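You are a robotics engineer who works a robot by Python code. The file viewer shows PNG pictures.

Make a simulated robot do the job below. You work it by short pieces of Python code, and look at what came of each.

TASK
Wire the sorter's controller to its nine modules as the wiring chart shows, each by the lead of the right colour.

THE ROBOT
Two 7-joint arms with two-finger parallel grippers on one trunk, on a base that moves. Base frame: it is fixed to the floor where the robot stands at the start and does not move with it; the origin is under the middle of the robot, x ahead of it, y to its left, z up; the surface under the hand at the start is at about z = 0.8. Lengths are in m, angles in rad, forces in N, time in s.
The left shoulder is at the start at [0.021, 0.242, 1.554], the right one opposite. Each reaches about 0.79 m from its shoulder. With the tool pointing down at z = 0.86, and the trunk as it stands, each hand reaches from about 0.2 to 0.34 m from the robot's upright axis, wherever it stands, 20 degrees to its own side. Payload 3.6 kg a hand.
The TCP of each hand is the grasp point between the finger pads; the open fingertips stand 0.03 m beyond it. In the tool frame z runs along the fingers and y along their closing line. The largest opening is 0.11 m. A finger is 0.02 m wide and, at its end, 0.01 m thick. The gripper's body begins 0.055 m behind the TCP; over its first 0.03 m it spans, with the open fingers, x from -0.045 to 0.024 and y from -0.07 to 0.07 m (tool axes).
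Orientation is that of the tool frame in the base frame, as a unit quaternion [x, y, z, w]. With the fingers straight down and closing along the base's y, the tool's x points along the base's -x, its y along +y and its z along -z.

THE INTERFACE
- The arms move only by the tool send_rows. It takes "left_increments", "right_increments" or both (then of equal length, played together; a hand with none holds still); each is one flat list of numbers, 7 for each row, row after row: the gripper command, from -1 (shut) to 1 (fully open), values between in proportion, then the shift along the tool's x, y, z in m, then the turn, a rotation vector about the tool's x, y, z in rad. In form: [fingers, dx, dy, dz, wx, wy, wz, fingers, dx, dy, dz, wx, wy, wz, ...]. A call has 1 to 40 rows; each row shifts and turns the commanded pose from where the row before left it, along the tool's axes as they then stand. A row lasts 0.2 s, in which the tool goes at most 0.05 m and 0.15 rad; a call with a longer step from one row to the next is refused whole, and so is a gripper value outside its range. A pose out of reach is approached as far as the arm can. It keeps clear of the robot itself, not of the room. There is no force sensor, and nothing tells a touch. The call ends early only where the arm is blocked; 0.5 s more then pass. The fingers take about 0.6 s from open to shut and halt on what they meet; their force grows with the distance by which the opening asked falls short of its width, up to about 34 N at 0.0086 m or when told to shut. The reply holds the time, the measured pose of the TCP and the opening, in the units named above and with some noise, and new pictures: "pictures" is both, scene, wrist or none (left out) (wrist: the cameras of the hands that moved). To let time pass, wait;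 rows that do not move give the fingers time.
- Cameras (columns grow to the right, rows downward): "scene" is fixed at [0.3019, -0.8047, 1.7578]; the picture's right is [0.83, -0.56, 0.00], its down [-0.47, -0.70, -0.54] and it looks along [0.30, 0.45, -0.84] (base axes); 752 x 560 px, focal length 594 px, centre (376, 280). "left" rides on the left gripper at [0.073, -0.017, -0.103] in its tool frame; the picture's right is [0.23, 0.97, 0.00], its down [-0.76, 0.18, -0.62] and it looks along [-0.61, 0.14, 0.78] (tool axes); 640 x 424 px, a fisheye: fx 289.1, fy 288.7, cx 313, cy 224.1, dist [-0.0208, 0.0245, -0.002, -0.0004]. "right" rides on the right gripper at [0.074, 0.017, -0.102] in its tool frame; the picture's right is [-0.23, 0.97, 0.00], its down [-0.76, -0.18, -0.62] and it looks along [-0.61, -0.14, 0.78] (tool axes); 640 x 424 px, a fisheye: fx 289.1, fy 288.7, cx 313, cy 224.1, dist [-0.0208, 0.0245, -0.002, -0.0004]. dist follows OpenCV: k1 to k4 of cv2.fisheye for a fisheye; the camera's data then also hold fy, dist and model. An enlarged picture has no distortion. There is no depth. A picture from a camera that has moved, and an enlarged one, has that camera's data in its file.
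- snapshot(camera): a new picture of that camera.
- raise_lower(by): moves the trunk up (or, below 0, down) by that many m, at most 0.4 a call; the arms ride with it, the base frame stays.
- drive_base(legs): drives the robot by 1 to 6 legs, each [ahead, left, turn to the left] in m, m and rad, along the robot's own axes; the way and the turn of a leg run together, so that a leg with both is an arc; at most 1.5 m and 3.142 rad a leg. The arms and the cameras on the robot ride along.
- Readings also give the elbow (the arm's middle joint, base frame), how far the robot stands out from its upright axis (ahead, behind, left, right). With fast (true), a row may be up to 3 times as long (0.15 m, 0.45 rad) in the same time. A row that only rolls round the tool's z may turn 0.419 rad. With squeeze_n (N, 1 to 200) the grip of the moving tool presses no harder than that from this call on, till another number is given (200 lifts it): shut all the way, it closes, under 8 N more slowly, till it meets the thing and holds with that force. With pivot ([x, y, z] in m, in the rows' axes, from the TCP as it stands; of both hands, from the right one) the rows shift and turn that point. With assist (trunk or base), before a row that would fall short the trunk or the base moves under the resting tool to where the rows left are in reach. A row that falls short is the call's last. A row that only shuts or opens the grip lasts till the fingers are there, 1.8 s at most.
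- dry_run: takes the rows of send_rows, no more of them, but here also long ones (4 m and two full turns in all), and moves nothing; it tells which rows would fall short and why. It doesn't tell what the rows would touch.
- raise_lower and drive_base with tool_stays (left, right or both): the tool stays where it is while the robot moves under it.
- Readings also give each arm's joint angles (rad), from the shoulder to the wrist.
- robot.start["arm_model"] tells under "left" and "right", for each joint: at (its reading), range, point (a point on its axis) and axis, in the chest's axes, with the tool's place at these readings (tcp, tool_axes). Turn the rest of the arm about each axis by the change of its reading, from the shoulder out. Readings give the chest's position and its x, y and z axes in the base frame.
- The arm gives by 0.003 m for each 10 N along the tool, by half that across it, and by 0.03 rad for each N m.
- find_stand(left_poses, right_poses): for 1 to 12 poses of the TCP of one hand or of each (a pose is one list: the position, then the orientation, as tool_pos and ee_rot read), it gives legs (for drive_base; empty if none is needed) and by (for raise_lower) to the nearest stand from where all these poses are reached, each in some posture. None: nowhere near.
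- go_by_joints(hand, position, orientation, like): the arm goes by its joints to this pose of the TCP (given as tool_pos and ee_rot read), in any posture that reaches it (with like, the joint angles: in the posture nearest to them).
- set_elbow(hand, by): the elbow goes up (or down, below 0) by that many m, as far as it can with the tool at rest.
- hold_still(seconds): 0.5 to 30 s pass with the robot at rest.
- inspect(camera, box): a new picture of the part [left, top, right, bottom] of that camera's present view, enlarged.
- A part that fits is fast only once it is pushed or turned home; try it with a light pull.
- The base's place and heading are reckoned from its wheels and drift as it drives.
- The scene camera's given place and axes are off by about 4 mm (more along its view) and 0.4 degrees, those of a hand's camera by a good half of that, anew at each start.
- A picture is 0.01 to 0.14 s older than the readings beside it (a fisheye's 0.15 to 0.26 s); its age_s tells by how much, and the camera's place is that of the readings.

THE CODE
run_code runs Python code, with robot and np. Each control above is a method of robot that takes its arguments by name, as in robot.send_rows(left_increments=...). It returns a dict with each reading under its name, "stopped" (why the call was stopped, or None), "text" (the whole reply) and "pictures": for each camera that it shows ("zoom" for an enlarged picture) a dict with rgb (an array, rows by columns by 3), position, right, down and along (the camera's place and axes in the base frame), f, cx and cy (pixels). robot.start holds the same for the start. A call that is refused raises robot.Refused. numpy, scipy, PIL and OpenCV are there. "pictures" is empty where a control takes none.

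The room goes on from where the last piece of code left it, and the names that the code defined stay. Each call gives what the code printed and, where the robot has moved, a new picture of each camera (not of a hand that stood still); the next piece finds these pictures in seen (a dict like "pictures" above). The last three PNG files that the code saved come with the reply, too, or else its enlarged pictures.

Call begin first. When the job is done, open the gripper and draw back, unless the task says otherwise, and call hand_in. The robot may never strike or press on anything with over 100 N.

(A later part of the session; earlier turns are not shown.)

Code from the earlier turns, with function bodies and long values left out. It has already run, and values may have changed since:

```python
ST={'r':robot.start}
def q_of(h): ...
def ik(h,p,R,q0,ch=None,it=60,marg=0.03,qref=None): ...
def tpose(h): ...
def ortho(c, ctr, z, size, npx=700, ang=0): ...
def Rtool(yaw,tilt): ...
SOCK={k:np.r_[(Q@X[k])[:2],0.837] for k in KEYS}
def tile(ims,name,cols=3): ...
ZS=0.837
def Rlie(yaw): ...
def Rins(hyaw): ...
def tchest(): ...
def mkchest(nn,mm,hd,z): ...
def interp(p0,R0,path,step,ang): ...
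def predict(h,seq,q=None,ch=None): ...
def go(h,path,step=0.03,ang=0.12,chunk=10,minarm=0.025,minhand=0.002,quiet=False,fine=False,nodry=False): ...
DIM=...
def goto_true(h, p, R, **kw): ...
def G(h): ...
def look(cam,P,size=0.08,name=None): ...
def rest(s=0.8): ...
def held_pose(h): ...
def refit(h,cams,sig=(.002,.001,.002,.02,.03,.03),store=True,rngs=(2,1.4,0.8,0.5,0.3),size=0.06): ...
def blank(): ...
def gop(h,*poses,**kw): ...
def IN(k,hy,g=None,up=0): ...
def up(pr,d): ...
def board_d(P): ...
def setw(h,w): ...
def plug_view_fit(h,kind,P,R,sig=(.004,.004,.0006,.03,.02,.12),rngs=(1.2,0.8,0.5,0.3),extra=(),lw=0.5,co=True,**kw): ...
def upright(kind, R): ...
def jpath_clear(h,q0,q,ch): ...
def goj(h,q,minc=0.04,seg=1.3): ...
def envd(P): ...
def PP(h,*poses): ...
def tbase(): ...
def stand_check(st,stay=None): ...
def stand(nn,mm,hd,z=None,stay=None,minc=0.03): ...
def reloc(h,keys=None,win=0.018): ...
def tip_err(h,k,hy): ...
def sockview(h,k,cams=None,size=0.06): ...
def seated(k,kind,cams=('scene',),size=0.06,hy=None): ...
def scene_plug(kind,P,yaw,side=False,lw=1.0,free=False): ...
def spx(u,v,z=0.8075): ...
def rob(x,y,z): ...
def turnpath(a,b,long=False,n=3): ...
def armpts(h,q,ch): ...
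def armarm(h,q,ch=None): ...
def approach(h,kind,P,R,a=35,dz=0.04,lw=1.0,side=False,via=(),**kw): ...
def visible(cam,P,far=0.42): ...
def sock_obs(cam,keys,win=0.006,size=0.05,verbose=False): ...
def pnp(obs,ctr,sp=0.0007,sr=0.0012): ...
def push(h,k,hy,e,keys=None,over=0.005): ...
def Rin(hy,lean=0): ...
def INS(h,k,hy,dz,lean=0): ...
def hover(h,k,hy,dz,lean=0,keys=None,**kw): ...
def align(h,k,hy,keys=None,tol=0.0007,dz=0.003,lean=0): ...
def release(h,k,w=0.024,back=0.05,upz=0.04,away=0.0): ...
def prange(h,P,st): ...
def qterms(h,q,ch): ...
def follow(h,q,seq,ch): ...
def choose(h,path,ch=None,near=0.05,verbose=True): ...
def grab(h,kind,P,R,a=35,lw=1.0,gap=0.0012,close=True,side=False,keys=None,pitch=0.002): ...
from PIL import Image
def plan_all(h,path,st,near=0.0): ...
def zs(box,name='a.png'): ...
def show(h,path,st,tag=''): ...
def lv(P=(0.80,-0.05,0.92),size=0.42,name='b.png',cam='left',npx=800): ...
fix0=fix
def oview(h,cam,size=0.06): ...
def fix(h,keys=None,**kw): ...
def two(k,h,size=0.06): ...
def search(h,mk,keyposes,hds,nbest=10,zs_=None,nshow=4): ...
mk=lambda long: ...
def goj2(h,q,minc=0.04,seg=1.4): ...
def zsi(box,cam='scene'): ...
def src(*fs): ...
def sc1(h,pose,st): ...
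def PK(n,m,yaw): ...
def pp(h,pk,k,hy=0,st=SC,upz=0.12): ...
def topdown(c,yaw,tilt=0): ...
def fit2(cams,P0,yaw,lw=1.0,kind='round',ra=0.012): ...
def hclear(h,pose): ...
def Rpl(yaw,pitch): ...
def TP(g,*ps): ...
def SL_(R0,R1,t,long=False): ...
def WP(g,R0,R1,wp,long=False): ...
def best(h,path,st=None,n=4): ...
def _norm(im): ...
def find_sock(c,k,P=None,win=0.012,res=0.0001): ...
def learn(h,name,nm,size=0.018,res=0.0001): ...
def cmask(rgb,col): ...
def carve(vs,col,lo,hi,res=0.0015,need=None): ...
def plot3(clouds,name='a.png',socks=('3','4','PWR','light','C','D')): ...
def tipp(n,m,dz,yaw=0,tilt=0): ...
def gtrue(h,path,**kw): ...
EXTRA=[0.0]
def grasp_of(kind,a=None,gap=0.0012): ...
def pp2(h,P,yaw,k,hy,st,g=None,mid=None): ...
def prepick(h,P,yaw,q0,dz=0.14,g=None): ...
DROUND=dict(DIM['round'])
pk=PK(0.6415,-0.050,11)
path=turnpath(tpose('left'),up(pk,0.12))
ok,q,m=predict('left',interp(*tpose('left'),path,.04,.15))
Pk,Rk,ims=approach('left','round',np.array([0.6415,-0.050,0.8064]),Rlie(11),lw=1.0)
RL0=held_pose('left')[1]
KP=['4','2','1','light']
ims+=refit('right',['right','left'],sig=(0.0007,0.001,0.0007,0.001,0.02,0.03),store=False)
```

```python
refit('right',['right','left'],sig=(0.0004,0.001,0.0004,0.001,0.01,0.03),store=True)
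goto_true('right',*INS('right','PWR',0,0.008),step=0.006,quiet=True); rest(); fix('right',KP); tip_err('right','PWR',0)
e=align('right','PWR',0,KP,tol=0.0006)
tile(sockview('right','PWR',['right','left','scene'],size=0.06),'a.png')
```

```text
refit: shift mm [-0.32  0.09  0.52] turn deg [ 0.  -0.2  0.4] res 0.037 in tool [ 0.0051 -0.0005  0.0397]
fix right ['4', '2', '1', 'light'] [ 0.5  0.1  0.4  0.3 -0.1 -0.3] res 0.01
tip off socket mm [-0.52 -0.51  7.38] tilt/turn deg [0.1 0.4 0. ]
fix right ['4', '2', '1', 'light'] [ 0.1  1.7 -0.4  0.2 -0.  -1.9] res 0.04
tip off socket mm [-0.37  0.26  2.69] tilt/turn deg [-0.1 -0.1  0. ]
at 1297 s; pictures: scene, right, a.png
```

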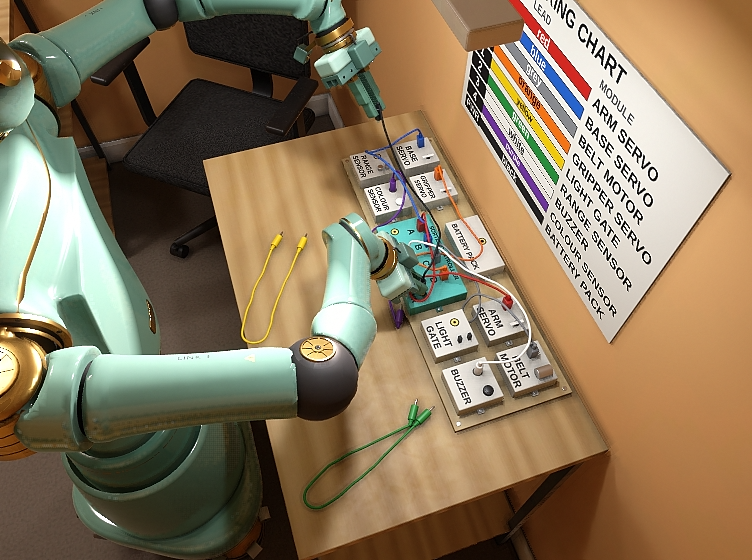

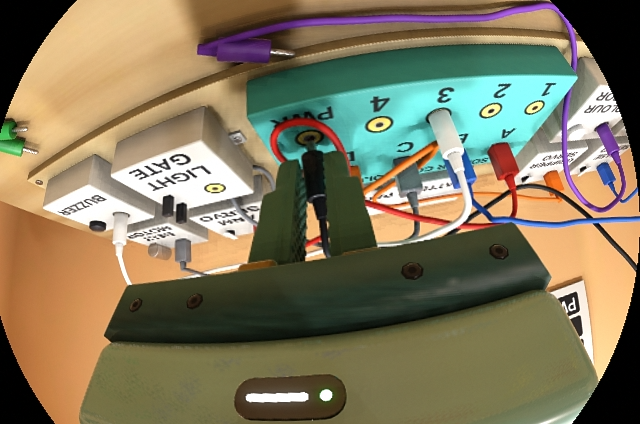

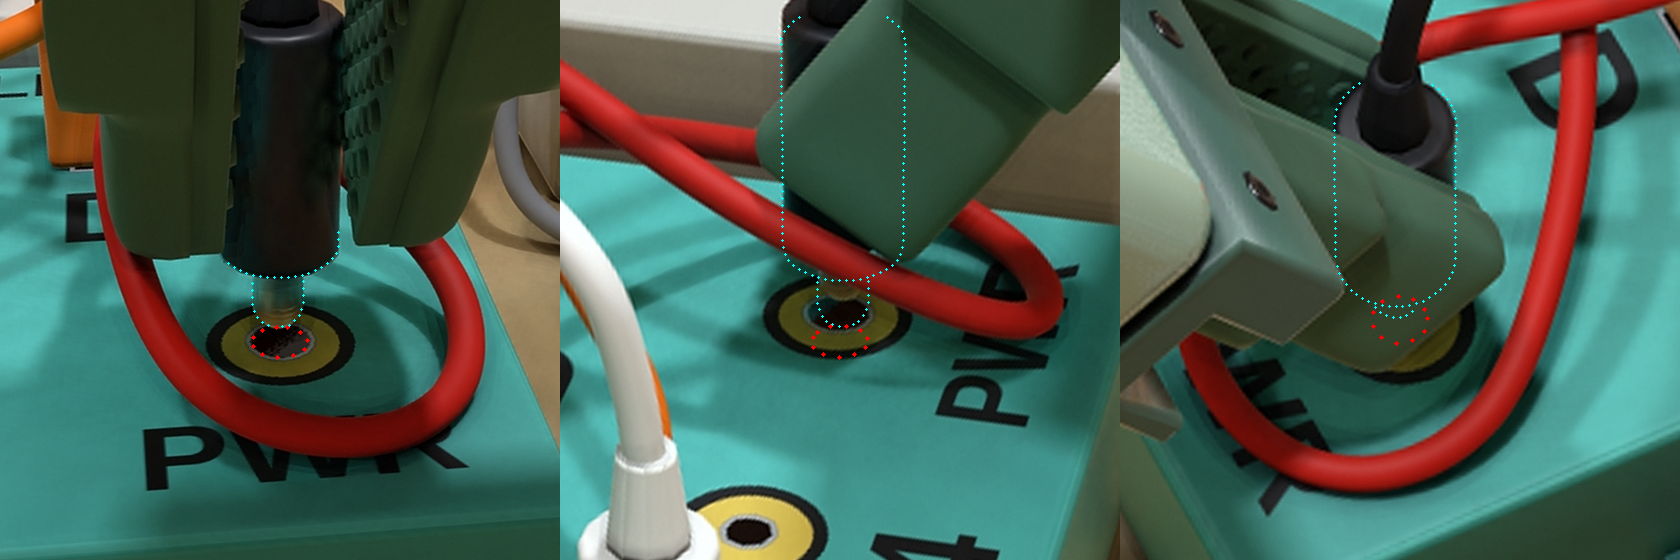

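```python
e=push('right','PWR',0,e,KP)
fix0('left',['1','2','4'],win=0.01)
tile(sockview('right','PWR',['right','left'],size=0.05),'a.png')
```

```text
fix right ['4', '2', '1', 'light'] [ 0.1  1.7  0.1  0.7  0.2 -0.8] res 0.02
  asked -4.5 tip off socket mm [ 0.19  0.05 -2.86] tilt/turn deg [-0.2 -0.3  0. ]
fix right ['4', '2', '1', 'light'] [ 0.1  2.1 -0.1  0.5  0.3 -0.5] res 0.03
  asked -9.4 tip off socket mm [ 0.21  0.05 -5.53] tilt/turn deg [-0.4 -0.6  0. ]
fix right ['4', '2', '1', 'light'] [-0.9  0.8  0.5 -0.2  0.2 -1. ] res 0.04
  asked -14.4 tip off socket mm [ 0.28  0.03 -9.84] tilt/turn deg [-0.3 -0.5  0. ]
fix right ['4', '2', '1', 'light'] [-1.2  2.2  0.6  0.3  0.1 -1.6] res 0.04
  asked -7.4 tip off socket mm [ 0.19 -0.02 -9.84] tilt/turn deg [-0.2  0.2  0. ]
  after light pull: moved 0.00 mm
fix left ['2'] [ 0.3  1.8 -1.4  1.4 -0.2  0.1] res 0.01
at 1303 s; pictures: scene, right, a.png
```

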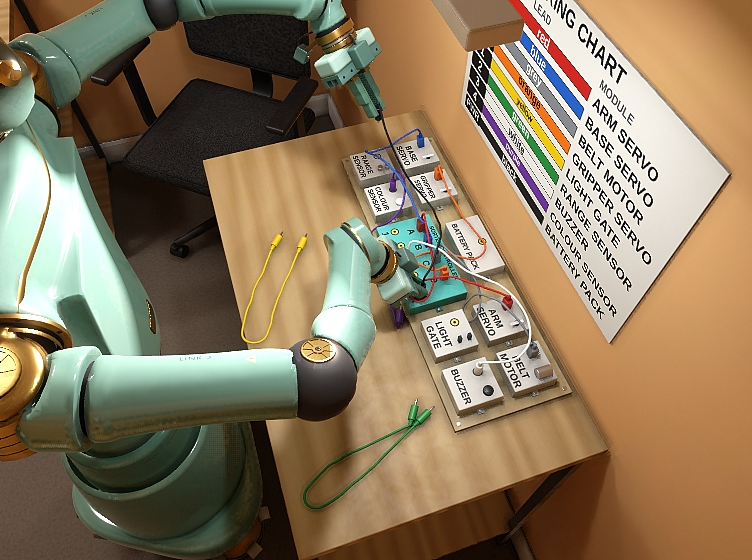

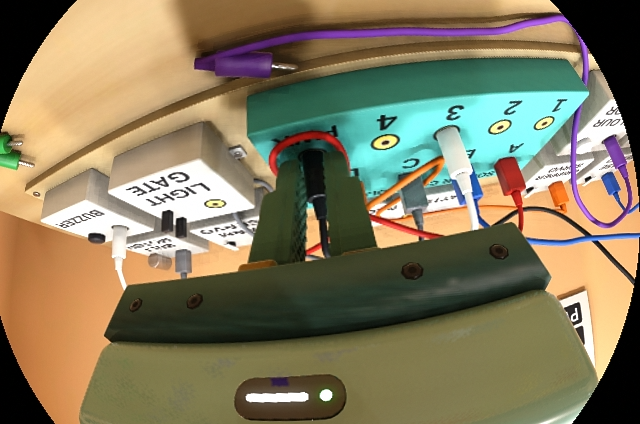

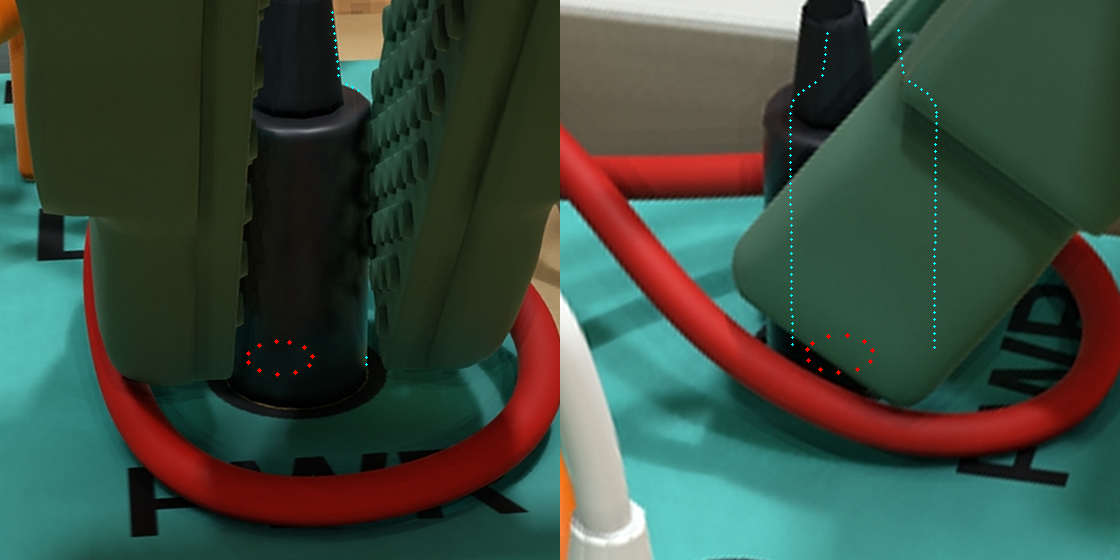

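```python
release('right','PWR',w=0.018,back=0.06,upz=0.05)
go('right',[(np.array([0.70,-0.40,1.02]),Rtool(30,35))]); rest(1)
zs([400,190,540,295],'a.png')
fix('left',['2','1','4','batt']); lv((0.89,-0.08,0.85),0.2,'b.png','left')
```

```text
width 0.0182 [ 0.7098 -0.1782  0.9713]
right err mm [-0.1 -1.1 -0.9] deg [ 0.3  -0.47  0.22] q [ 1.83  1.12 -1.78  1.9   1.66 -1.    0.58] {'hand': 0.23, 'arm': 0.267, 'wall': 0.305, 'body': 0.266, 'lim': 0.614, 'elbow': 1.899}
fix left ['2'] [ 0.2  1.6 -1.4  1.4 -0.1  0.1] res 0.01
at 1310 s; pictures: scene, right, a.png, b.png
```

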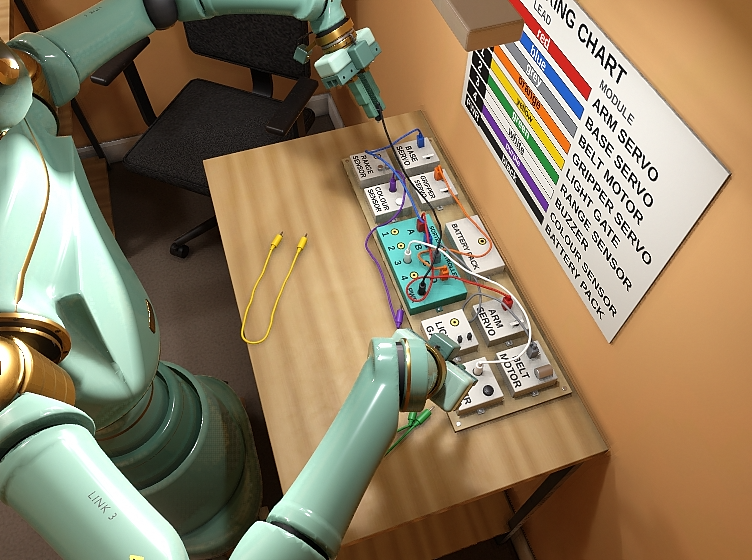

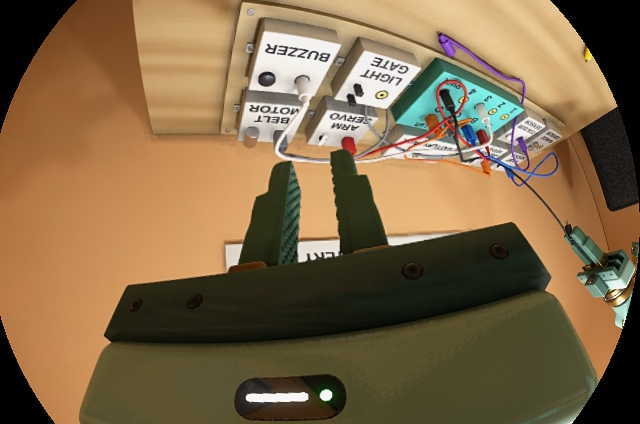

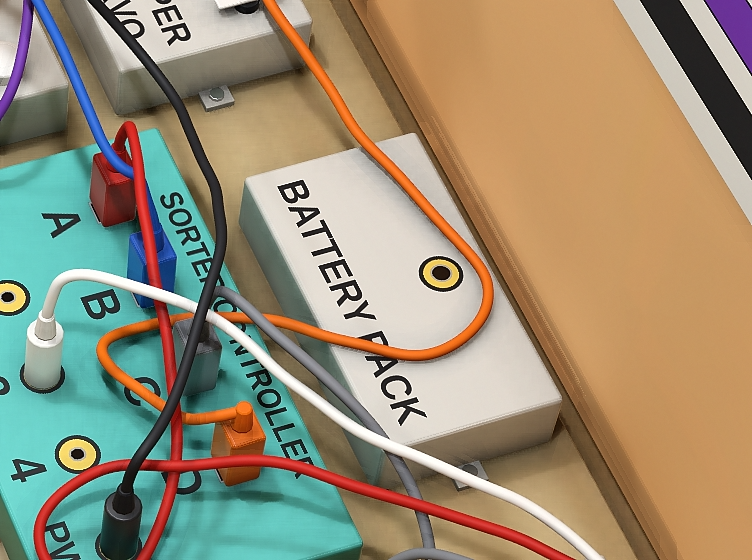

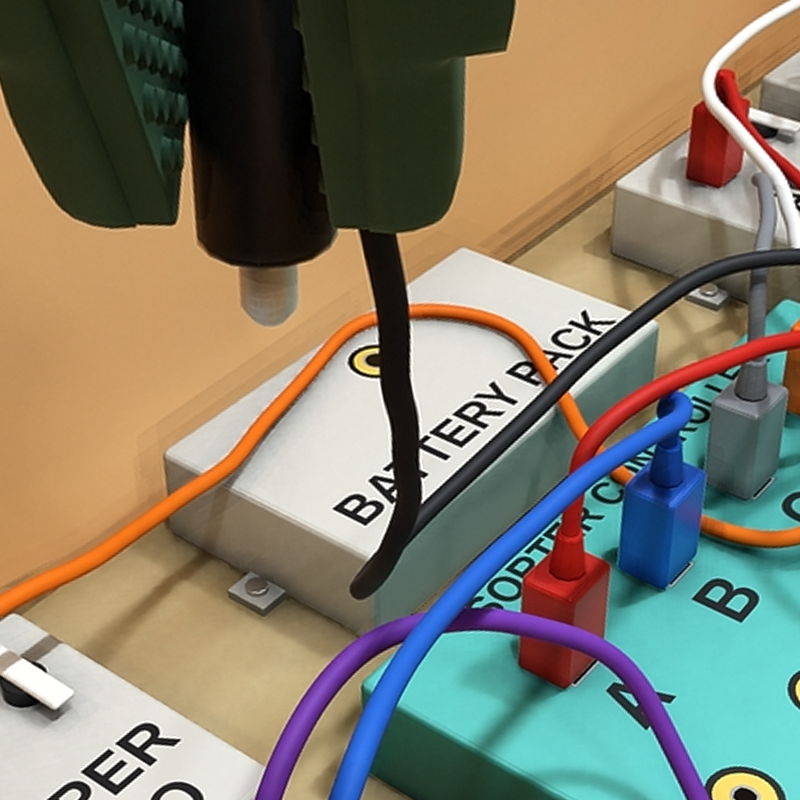

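```python
pathB=PP('left',((0.84,0.02,1.02),Rins(-55)),((0.905,-0.10,0.97),Rins(-55)),((*SOCK['batt'],),Rins(-55)))
for S_ in [(0.2,-0.2,0,1.1),(0.2,-0.24,0,1.1),(0.2,-0.2,0,1.06)]:
    ch=mkchest(*S_); q,ok=ik('left',*tpose('left'),q_of('left'),ch)
    print(S_,stand_check(S_,'both'),follow('left',q,interp(*tpose('left'),pathB,.04,.15),ch),sep='\n  ')
```

```text
(0.2, -0.2, 0, 1.1)
  {'left': (True, {'hand': 0.084, 'arm': 0.084, 'wall': 0.213, 'body': 0.25, 'lim': 0.533, 'elbow': 1.497, 'tip': 0.118}), 'right': (True, {'hand': 0.228, 'arm': 0.267, 'wall': 0.304, 'body': 0.237, 'lim': 0.314, 'elbow': 1.923, 'tip': 0.104})}
  ((0.38, 'arm', 0.18), array([ 1.5395,  0.3674, -1.2916,  0.9546,  1.8804, -1.212 , -0.1461]))
(0.2, -0.24, 0, 1.1)
  {'left': (True, {'hand': 0.084, 'arm': 0.084, 'wall': 0.213, 'body': 0.251, 'lim': 0.477, 'elbow': 1.492, 'tip': 0.118}), 'right': (True, {'hand': 0.228, 'arm': 0.267, 'wall': 0.304, 'body': 0.214, 'lim': 0.316, 'elbow': 1.928, 'tip': 0.104})}
  ((0.38, 'arm', 0.18), array([ 1.5277,  0.4429, -1.2674,  0.9683,  1.9237, -1.2391, -0.2088]))
(0.2, -0.2, 0, 1.06)
  {'left': (True, {'hand': 0.084, 'arm': 0.084, 'wall': 0.213, 'body': 0.25, 'lim': 0.449, 'elbow': 1.502, 'tip': 0.118}), 'right': (True, {'hand': 0.228, 'arm': 0.24, 'wall': 0.304, 'body': 0.231, 'lim': 0.325, 'elbow': 1.929, 'tip': 0.104})}
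  ((0.38, 'arm', 0.18), array([ 1.623 ,  0.4153, -1.2814,  1.0645,  1.8986, -1.2868, -0.0337]))
at 1310 s; pictures: none, as the robot has not moved
```

```python
gop('left',((0.77,0.0,1.06),Rins(-55)),quiet=True)
stand(0.2,-0.21,0,1.09,stay='both')
rest(); reloc('right',['light','4','2','ga','ht','bu','er'])
pathB=PP('left',((0.80,-0.12,1.13),Rins(-55)),((0.83,-0.24,1.11),Rins(-55)),((0.895,-0.22,1.02),Rins(-55)),((0.91,-0.12,0.96),Rins(-55)),((*SOCK['batt'],),Rins(-55)))
print(follow('left',q_of('left'),interp(*tpose('left'),pathB,.04,.15),tchest()))
for i in (2,3):
    ok,q,m=predict('left',interp(*tpose('left'),pathB[:i],.04,.15)); print(m,armarm('left',q))
```

```text
{'left': (True, {'hand': 0.074, 'arm': 0.074, 'wall': 0.211, 'body': 0.234, 'lim': 0.528, 'elbow': 1.509, 'tip': 0.149}), 'right': (True, {'hand': 0.228, 'arm': 0.264, 'wall': 0.303, 'body': 0.229, 'lim': 0.314, 'elbow': 1.925, 'tip': 0.104})}
STOPPED: stopped in leg 1: the robot was blocked (the scanner: something stands in the base's way); the commanded pose is now the measured one
Traceback (most recent call last):
  File "code296", line 2, in <module>
    stand(0.2,-0.21,0,1.09,stay='both')
    ~~~~~^^^^^^^^^^^^^^^^^^^^^^^^^^^^^^
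  File "code68", line 39, in stand
    if r['stopped']: raise RuntimeError(r['stopped'])
                     ^^^^^^^^^^^^^^^^^^^^^^^^^^^^^^^^
RuntimeError: stopped in leg 1: the robot was blocked (the scanner: something stands in the base's way); the commanded pose is now the measured one
at 1316 s; pictures: scene, left
```

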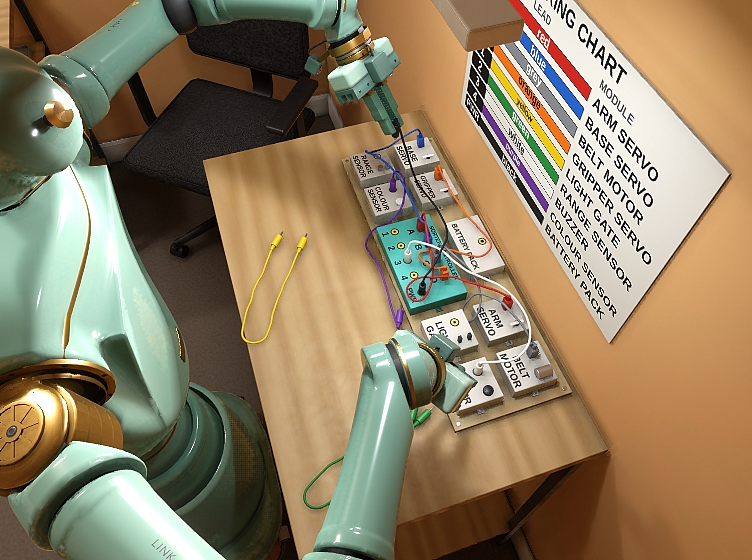

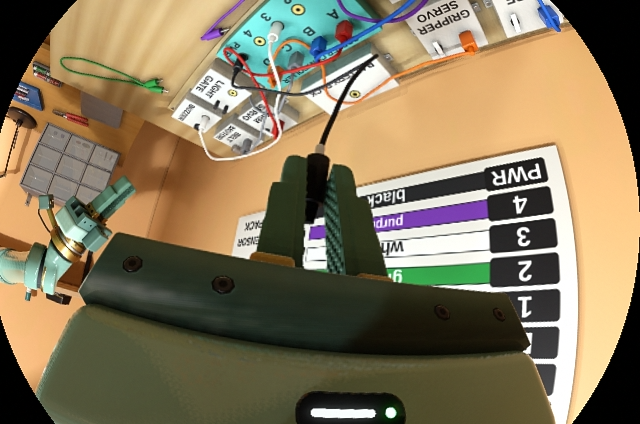

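```python
print(ST['r']['text'][:1500]); b=tbase(); print(b)
for z in (1.06,1.09,1.12): print(z,[(hy,sc1('left',IN('batt',hy,G('left')),(b[0],b[1],b[2],z))) for hy in (-55,-45)], sc1('left',IN('batt',-55,G('left')),(b[0]-0.01,-0.26,b[2],z)))
```

```text
clock: 1316.2
left_tool_pos: [0.7335, -0.1865, 1.0954]
left_ee_rot: [0.552, 0.778, -0.176, 0.244]
left_width: 0.0115
left_joint angles: [1.681, 0.895, -1.314, 1.684, 2.093, -1.421, 0.223]
left_elbow: [0.5357, 0.148, 1.1859]
right_tool_pos: [0.5633, -0.5707, 1.0175]
right_ee_rot: [-0.117, 0.946, 0.038, 0.301]
right_width: 0.0182
right_joint angles: [1.927, 1.066, -1.869, 2.115, 1.513, -1.054, 0.948]
right_elbow: [0.2284, -0.7704, 1.2138]
trunk travel left (down, up): [-0.303, 0.46]
robot x, y, heading: [0.1295, -0.2266, -0.274]
stands out: [0.61, 0.313, 0.54, 0.571]
chest position: [0.1807, -0.2381, 1.1899]
chest axes: [[0.9523, -0.2683, -0.1452], [0.2712, 0.9625, 0.0], [0.1398, -0.0394, 0.9894]]
stopped in leg 1: the robot was blocked (the scanner: something stands in the base's way); the commanded pose is now the measured one
[ 0.1867 -0.1875 -0.0831  1.1899]
1.06 [(-55, [1.55, 1.55]), (-45, [1.29, 1.84])] [1.38, 1.38]
1.09 [(-55, [1.34, 1.34]), (-45, [1.36, 1.66])] [1.16, 1.16]
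1.12 [(-55, [1.07, 1.07]), (-45, [1.44, 1.44])] [0.83, 0.83]
at 1316 s; pictures: none, as the robot has not moved
```

```python
b=tbase(); stand(b[0],b[1],b[2],1.085,stay='both')
rest(); reloc('right',['light','4','2','ga','ht','bu','er'])
pathB=PP('left',((0.80,-0.12,1.13),Rins(-55)),((0.83,-0.24,1.11),Rins(-55)),((0.895,-0.22,1.02),Rins(-55)),((0.91,-0.12,0.96),Rins(-55)),((*SOCK['batt'],),Rins(-55)))
print(follow('left',q_of('left'),interp(*tpose('left'),pathB,.04,.15),tchest()))
for i in (2,3):
    ok,q,m=predict('left',interp(*tpose('left'),pathB[:i],.04,.15)); print(m,armarm('left',q))
blank()
```

```text
{'left': (True, {'hand': 0.075, 'arm': 0.075, 'wall': 0.212, 'body': 0.251, 'lim': 0.547, 'elbow': 1.641, 'tip': 0.151}), 'right': (True, {'hand': 0.228, 'arm': 0.264, 'wall': 0.306, 'body': 0.251, 'lim': 0.358, 'elbow': 2.115, 'tip': 0.105})}
stand [ 0.187 -0.187 -0.083  1.084] {'left': ([2.02, 0.91, -1.27, 1.72, 2.33, -1.66, 0.42], {'hand': 0.077, 'arm': 0.077, 'wall': 0.214, 'body': 0.254, 'lim': 0.535, 'elbow': 1.723}), 'right': ([2.28, 1.13, -1.75, 2.22, 1.89, -1.33, 1.0], {'hand': 0.229, 'arm': 0.26, 'wall': 0.306, 'body': 0.24, 'lim': 0.298, 'elbow': 2.215})}
light 0.97 [-1.6 -0.9]; 4 0.58 [-1.6 -1.3]; 2 0.98 [-1.6 -1.5]; ga 1.0 [-1.  -1.2]; ht 1.0 [-1.1 -1.1]; bu 1.0 [-1.2 -0.7]; er 1.0 [-1.3 -0.4]; 
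reloc [-0.2  0.7  1.7 -2.5 -0.  -3.2] res 0.18
stand [ 0.187 -0.185 -0.267  1.084]
((1.23, 'arm', 0.0), array([ 1.6217,  0.3811, -1.3369,  1.0383,  1.8769, -1.2068, -0.0488]))
{'hand': 0.074, 'arm': 0.074, 'wall': 0.152, 'body': 0.166, 'lim': 0.539, 'elbow': 1.088} 0.12527273521292054
{'hand': 0.035, 'arm': 0.074, 'wall': 0.087, 'body': 0.159, 'lim': 0.512, 'elbow': 0.899} 0.15308621576781756
at 1320 s; pictures: scene
```

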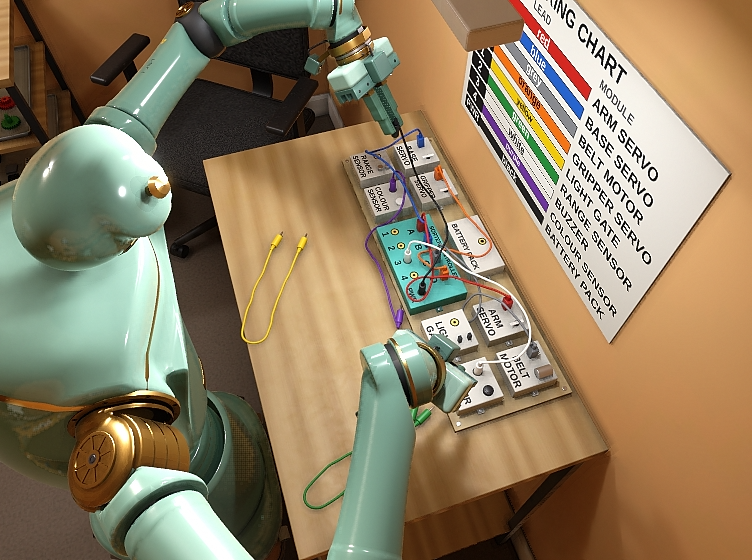

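```python
go('left',pathB[:3],step=0.02); rest(0.7)
zs([380,160,600,380],'a.png')
go('left',pathB[3:4],step=0.015); rest(0.7); fix('left',['batt','2','1','4'])
zs([380,160,600,380],'b.png')
```

```text
left err mm [-1.  -0.5 -2.2] deg [-0.02  0.03  0.19] q [ 1.96  0.12 -1.31  0.92  2.02 -1.5   0.29] {'hand': 0.037, 'arm': 0.15, 'wall': 0.088, 'body': 0.16, 'lim': 0.518, 'elbow': 0.918}
left err mm [1.3 1.1 1.8] deg [ 0.   -0.02  0.04] q [ 1.82  0.36 -1.29  1.06  2.01 -1.45  0.13] {'hand': 0.019, 'arm': 0.113, 'wall': 0.071, 'body': 0.195, 'lim': 0.762, 'elbow': 1.058}
fix left ['batt'] [ 1.1  1.8 -0.1  0.5 -0.4  0.1] res 0.01
at 1329 s; pictures: scene, left, a.png, b.png
```

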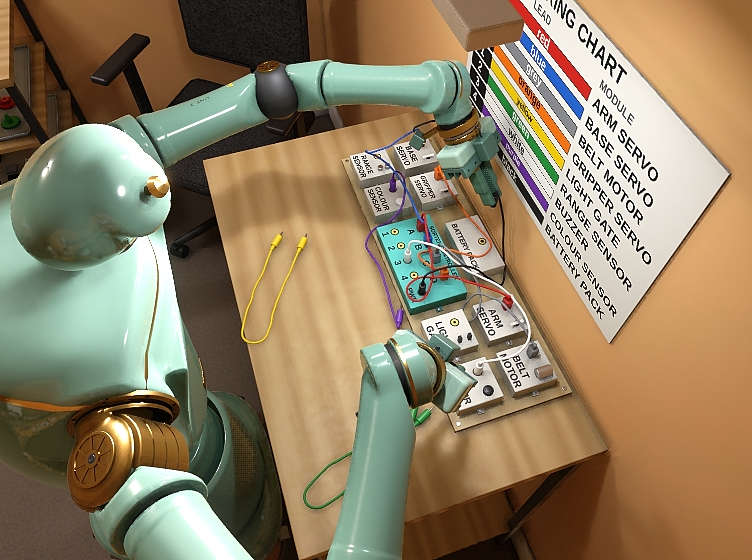

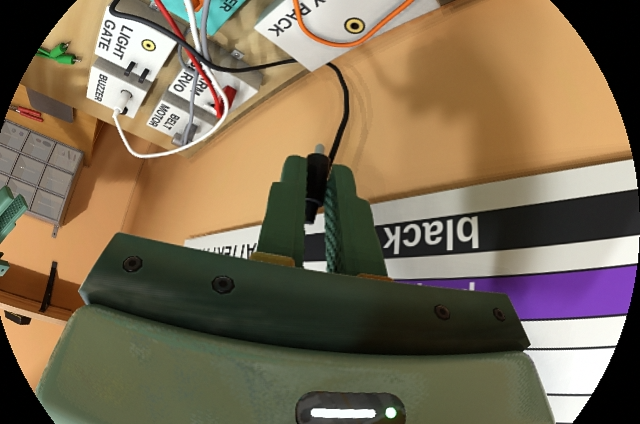

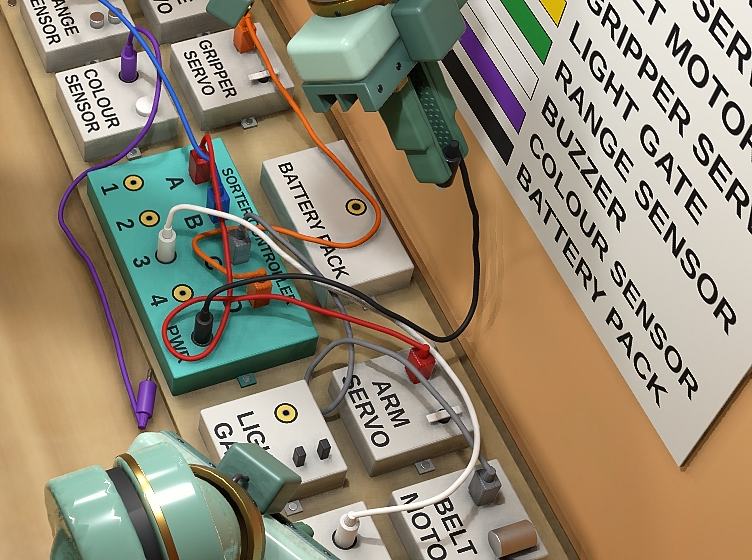

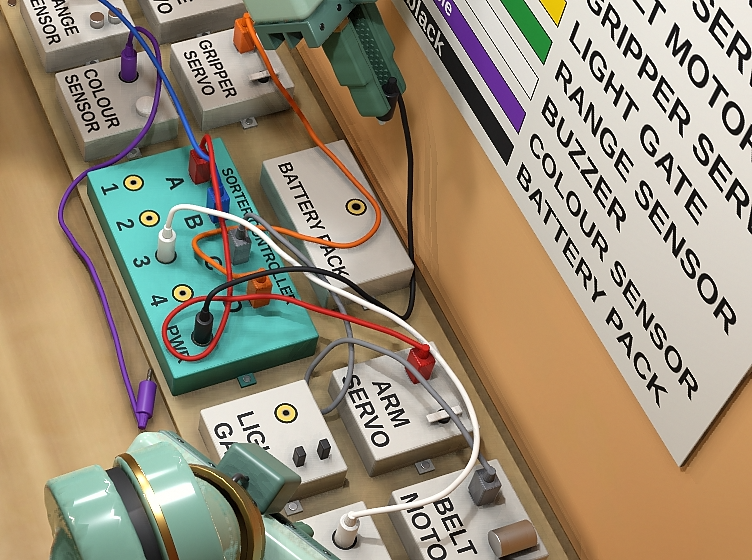

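```python
HY=-50
print(hclear('left',INS('left','batt',HY,-0.0094)))
gtrue('left',[INS('left','batt',HY,0.04)],step=0.012); rest(0.7); fix('left',['batt'])
ims=refit('left',['left'],sig=(0.0007,0.001,0.0007,0.001,0.02,0.03),store=False)
ims=refit('left',['left','scene'],sig=(0.0007,0.001,0.0007,0.001,0.02,0.03),store=False)
tile(ims,'b.png')
c=look('left',[0.90,-0.105,ZS],0.2); im=ortho(c,np.array([0.90,-0.105,ZS]),ZS,0.16,800); Image.fromarray(im).save('a.png')
```

```text
(0.0185, 2, array([ 0.94 , -0.042,  0.93 ]), array([-0.021,  0.058, -0.055,  0.   ]))
left err mm [-2.3 -1.2 -0.5] deg [-0.09  0.08 -0.07] q [ 1.72  0.42 -1.36  1.14  1.87 -1.26  0.16] {'hand': 0.02, 'arm': 0.153, 'wall': 0.075, 'body': 0.201, 'lim': 0.816, 'elbow': 1.136}
fix left ['batt'] [ 0.4  0.8 -0.2  0.2 -0.1  0. ] res 0.0
refit: shift mm [ 0.12 -0.07 -0.19] turn deg [ 0.   0.  -0.4] res 0.023 in tool [0.0045 0.0001 0.0406]
refit: shift mm [ 0.36 -0.13 -0.51] turn deg [-0.  -0.7 -0.4] res 0.028 in tool [0.0044 0.0001 0.041 ]
at 1332 s; pictures: scene, left, b.png, a.png
```

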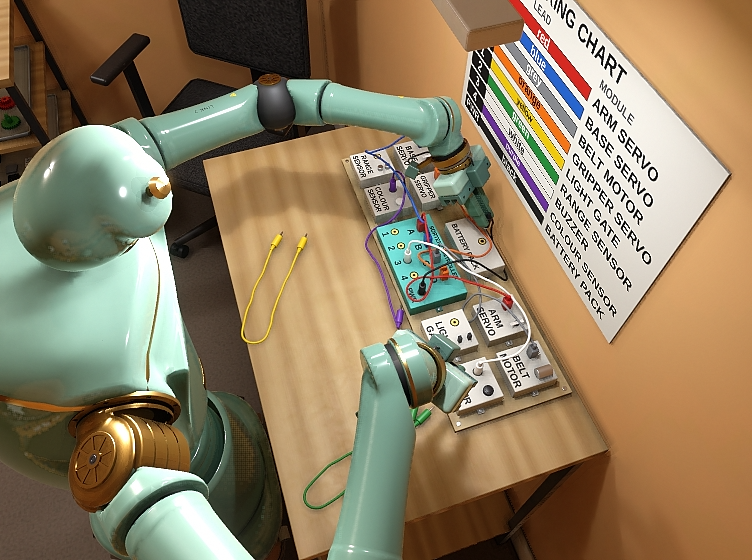

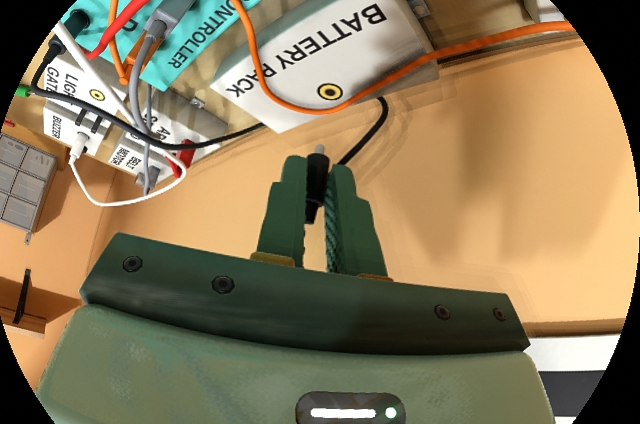

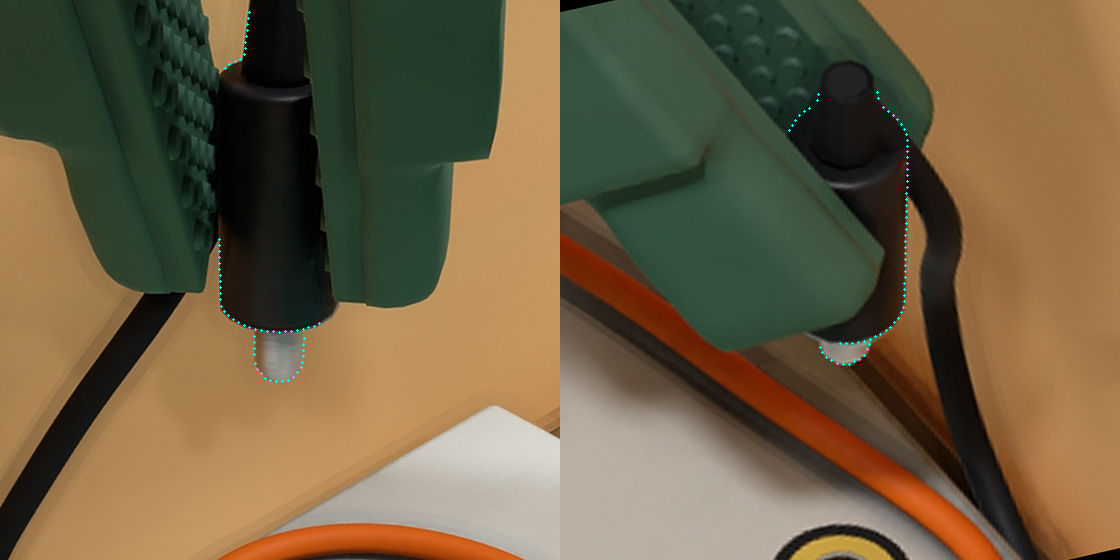

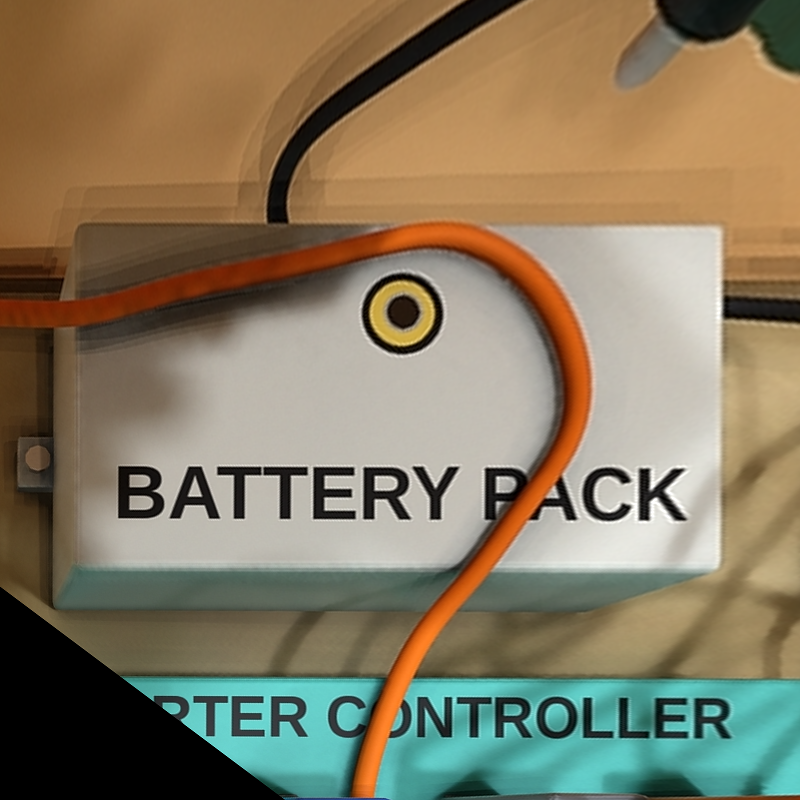

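```python
refit('left',['left','scene'],sig=(0.0004,0.001,0.0004,0.001,0.01,0.03),store=True)
for k,p in dict(b1=(0.8816,-0.059),b2=(0.8816,-0.106),b3=(0.8816,-0.152),b4=(0.8816,-0.086)).items(): learn('left',k,p,size=0.016)
KBt=['b1','b2','b3','b4']
goto_true('left',*INS('left','batt',HY,0.009),step=0.008,quiet=True); rest(); fix('left',KBt+['batt']); tip_err('left','batt',HY)
e=align('left','batt',HY,KBt+['batt'],tol=0.0006)
tile(sockview('left','batt',['left','scene'],size=0.06),'a.png')
```

```text
refit: shift mm [ 0.35 -0.13 -0.53] turn deg [-0.  -0.5 -0.3] res 0.028 in tool [0.0043 0.0001 0.041 ]
fix left ['b1', 'b2', 'b3', 'b4'] [ 0.5  1.1  0.5  0.6 -0.  -1.5] res 0.04
tip off socket mm [-0.27 -0.21  9.17] tilt/turn deg [ 0.2 -0.2  0. ]
fix left ['b1', 'b2', 'b3', 'b4'] [ 0.1  0.7 -0.4  0.6 -0.  -1.2] res 0.03
tip off socket mm [-0.45  0.01  3.1 ] tilt/turn deg [-0.2  0.   0. ]
at 1335 s; pictures: scene, left, a.png
```

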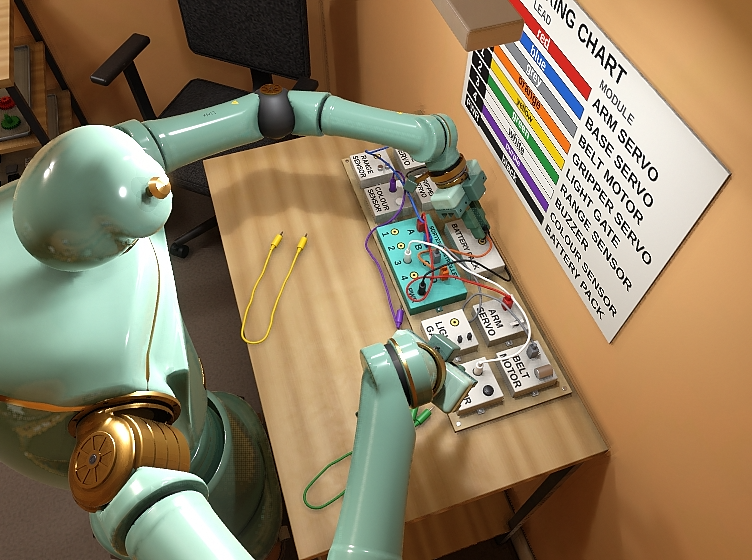

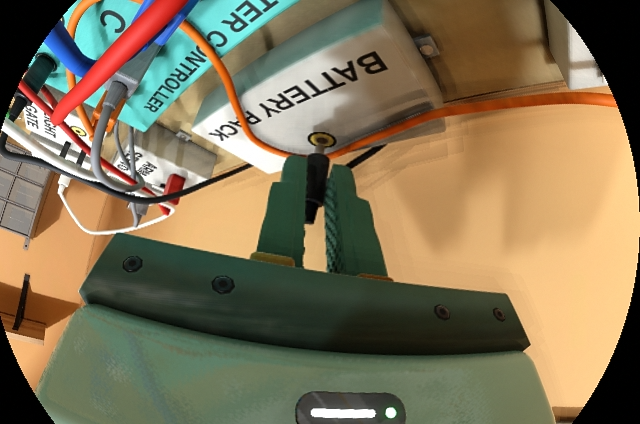

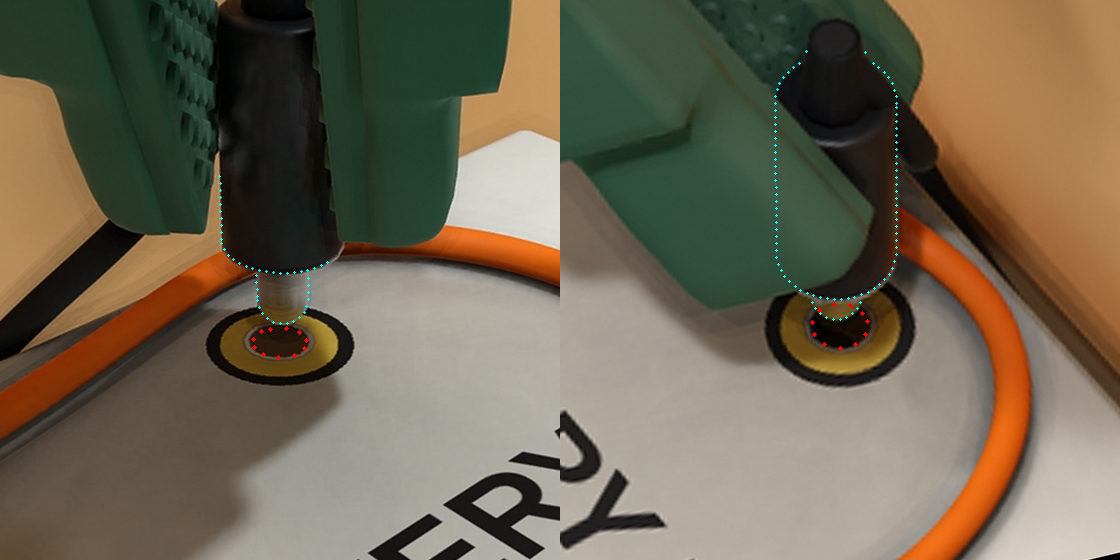

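```python
e=push('left','batt',HY,e,KBt)
rest(); fix('left',KBt); tip_err('left','batt',HY)
tile(sockview('left','batt',['left','scene'],size=0.05),'a.png')
```

```text
fix left ['b1', 'b2', 'b3', 'b4'] [ 0.8 -0.3  0.6  0.8 -0.  -1.4] res 0.04
  asked -4.5 tip off socket mm [ 0.06  0.08 -2.92] tilt/turn deg [-0.4  0.1  0. ]
fix left ['b1', 'b2', 'b3', 'b4'] [ 0.2  0.3  0.2  0.8 -0.  -1.4] res 0.04
  asked -9.4 tip off socket mm [ 0.06  0.02 -4.82] tilt/turn deg [-0.6 -0.2  0. ]
fix left ['b1', 'b2', 'b3', 'b4'] [ 0.9  0.5 -1.   0.8 -0.1 -0.5] res 0.03
  asked -14.4 tip off socket mm [ 0.1  -0.01 -9.58] tilt/turn deg [-0.6 -0.3  0. ]
fix left ['b1', 'b2', 'b3', 'b4'] [ 1.   0.8 -0.3  0.9 -0.1 -1.2] res 0.04
  asked -7.4 tip off socket mm [ 0.06  0.   -9.7 ] tilt/turn deg [-0.2  0.4  0. ]
  after light pull: moved -0.12 mm
fix left ['b1', 'b2', 'b3', 'b4'] [ 0.9  0.6 -0.1  0.9 -0.1 -1.2] res 0.03
tip off socket mm [ 0.07  0.01 -9.73] tilt/turn deg [-0.3  0.3  0. ]
at 1343 s; pictures: scene, left, a.png
```

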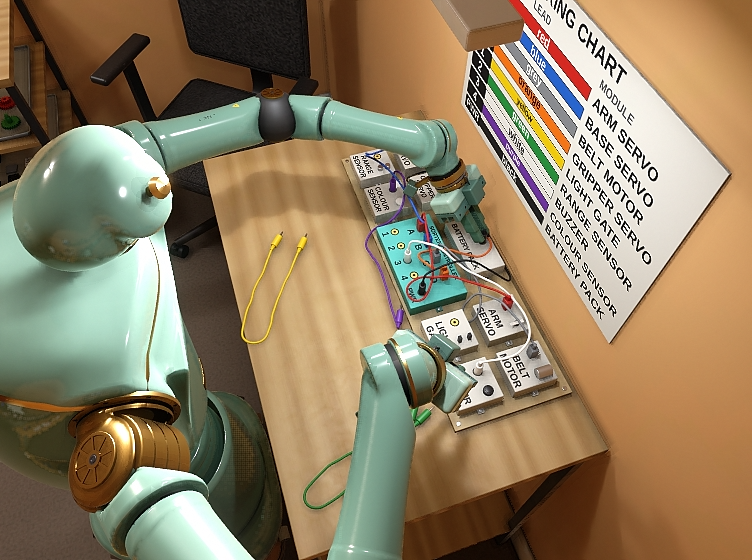

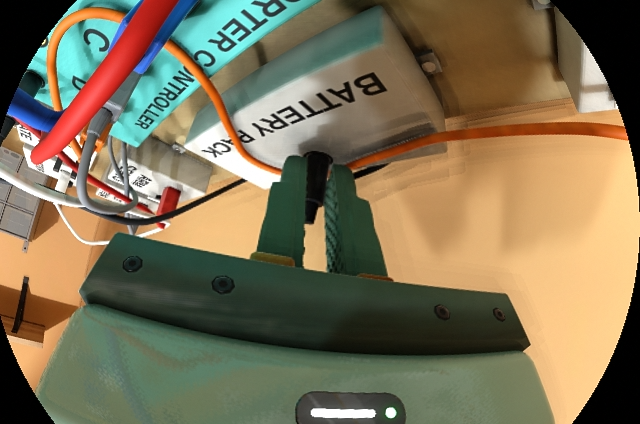

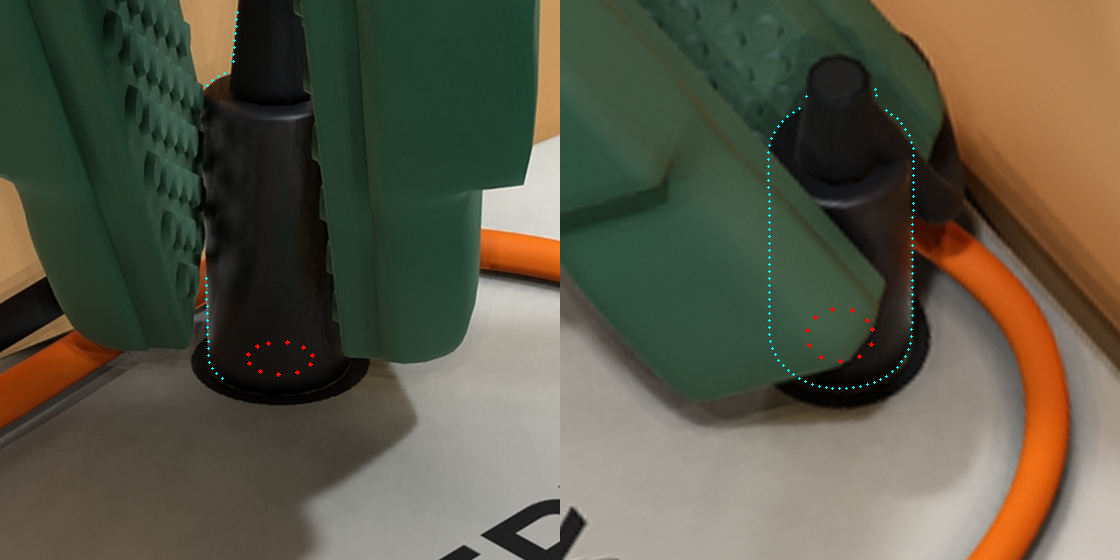

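```python
release('left','batt',w=0.019,back=0.025,upz=0.09)
DIM['round']=DROUND
go('left',[(np.array([0.80,-0.06,1.04]),Rtool(-40,35)),(np.array([0.72,0.02,1.02]),Rtool(-10,30))]); rest()
zs([340,130,580,400],'a.png')
```

```text
width 0.0187 [ 0.8933 -0.0773  0.9814]
left err mm [ 0.6 -1.2  2.5] deg [-0.28 -0.22 -0.26] q [ 2.14  0.94 -1.59  2.12  1.92 -1.67  1.55] {'hand': 0.174, 'arm': 0.174, 'wall': 0.283, 'body': 0.217, 'lim': 0.394, 'elbow': 2.119}
at 1350 s; pictures: scene, left, a.png
```

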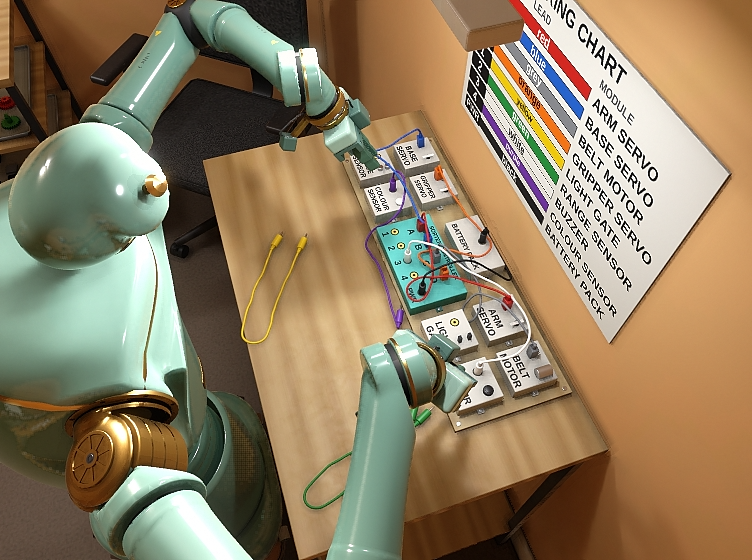

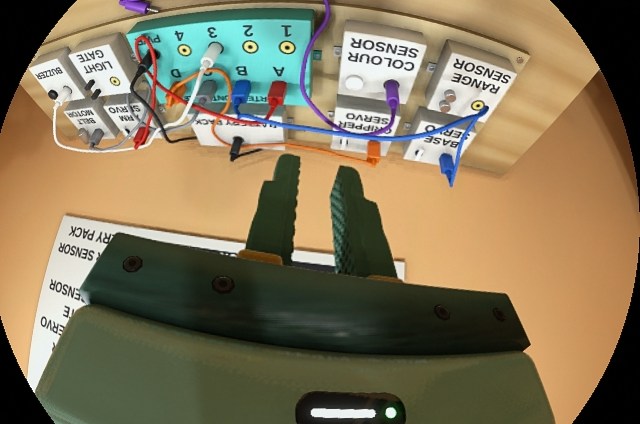

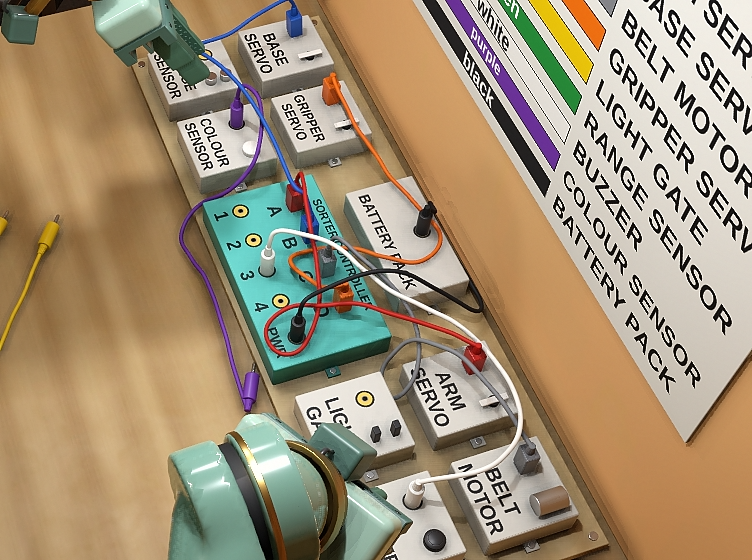

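```python
stand(0.145,-0.12,0,1.2,stay='both')
rest(); reloc('left',['rng','1','2','4','c1','c2','r2'])
go('right',[(np.array([0.69,-0.24,0.93]),Rtool(20,20))]); rest(); fix('right',['4','2','light','ga'])
lv((0.70,-0.19,0.806),0.14,'a.png','right')
go('right',[(np.array([0.70,-0.40,1.02]),Rtool(30,35))],quiet=True); rest()
lv((0.70,-0.19,0.806),0.14,'b.png','scene')
```

```text
{'left': (True, {'hand': 0.172, 'arm': 0.172, 'wall': 0.28, 'body': 0.227, 'lim': 0.49, 'elbow': 1.763, 'tip': 0.104}), 'right': (True, {'hand': 0.228, 'arm': 0.268, 'wall': 0.305, 'body': 0.264, 'lim': 0.389, 'elbow': 1.863, 'tip': 0.104})}
stand [ 0.145 -0.116  0.019  1.197] {'left': ([1.79, 0.63, -1.7, 1.79, 1.57, -1.42, 1.49], {'hand': 0.173, 'arm': 0.173, 'wall': 0.281, 'body': 0.227, 'lim': 0.722, 'elbow': 1.791}), 'right': ([1.88, 1.13, -1.84, 1.88, 1.69, -0.98, 0.56], {'hand': 0.23, 'arm': 0.266, 'wall': 0.304, 'body': 0.267, 'lim': 0.63, 'elbow': 1.883})}
rng 0.88 [ 0.3 -1.7]; 1 0.98 [-0.1 -1.2]; 2 0.98 [-0.2 -1.2]; 4 0.98 [-0.4 -1.1]; c1 1.0 [ 0.2 -1.4]; c2 1.0 [ 0.1 -1.4]; r2 1.0 [ 0.5 -1.4]; 
reloc [-0.4  1.   0.3  0.6 -0.7  3.1] res 0.06
stand [ 0.145 -0.116  0.197  1.197]
right err mm [ 1.6 -1.8 -0.9] deg [-0.06 -0.08  0.02] q [ 1.78  0.56 -1.94  1.73  1.6  -1.18  1.27] {'hand': 0.137, 'arm': 0.226, 'wall': 0.279, 'body': 0.219, 'lim': 0.622, 'elbow': 1.73}
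fix right ['4', '2', 'ga'] [-1.4  0.4 -0.2  2.6  0.  -1.8] res 0.1
at 1362 s; pictures: scene, right, a.png, b.png
```

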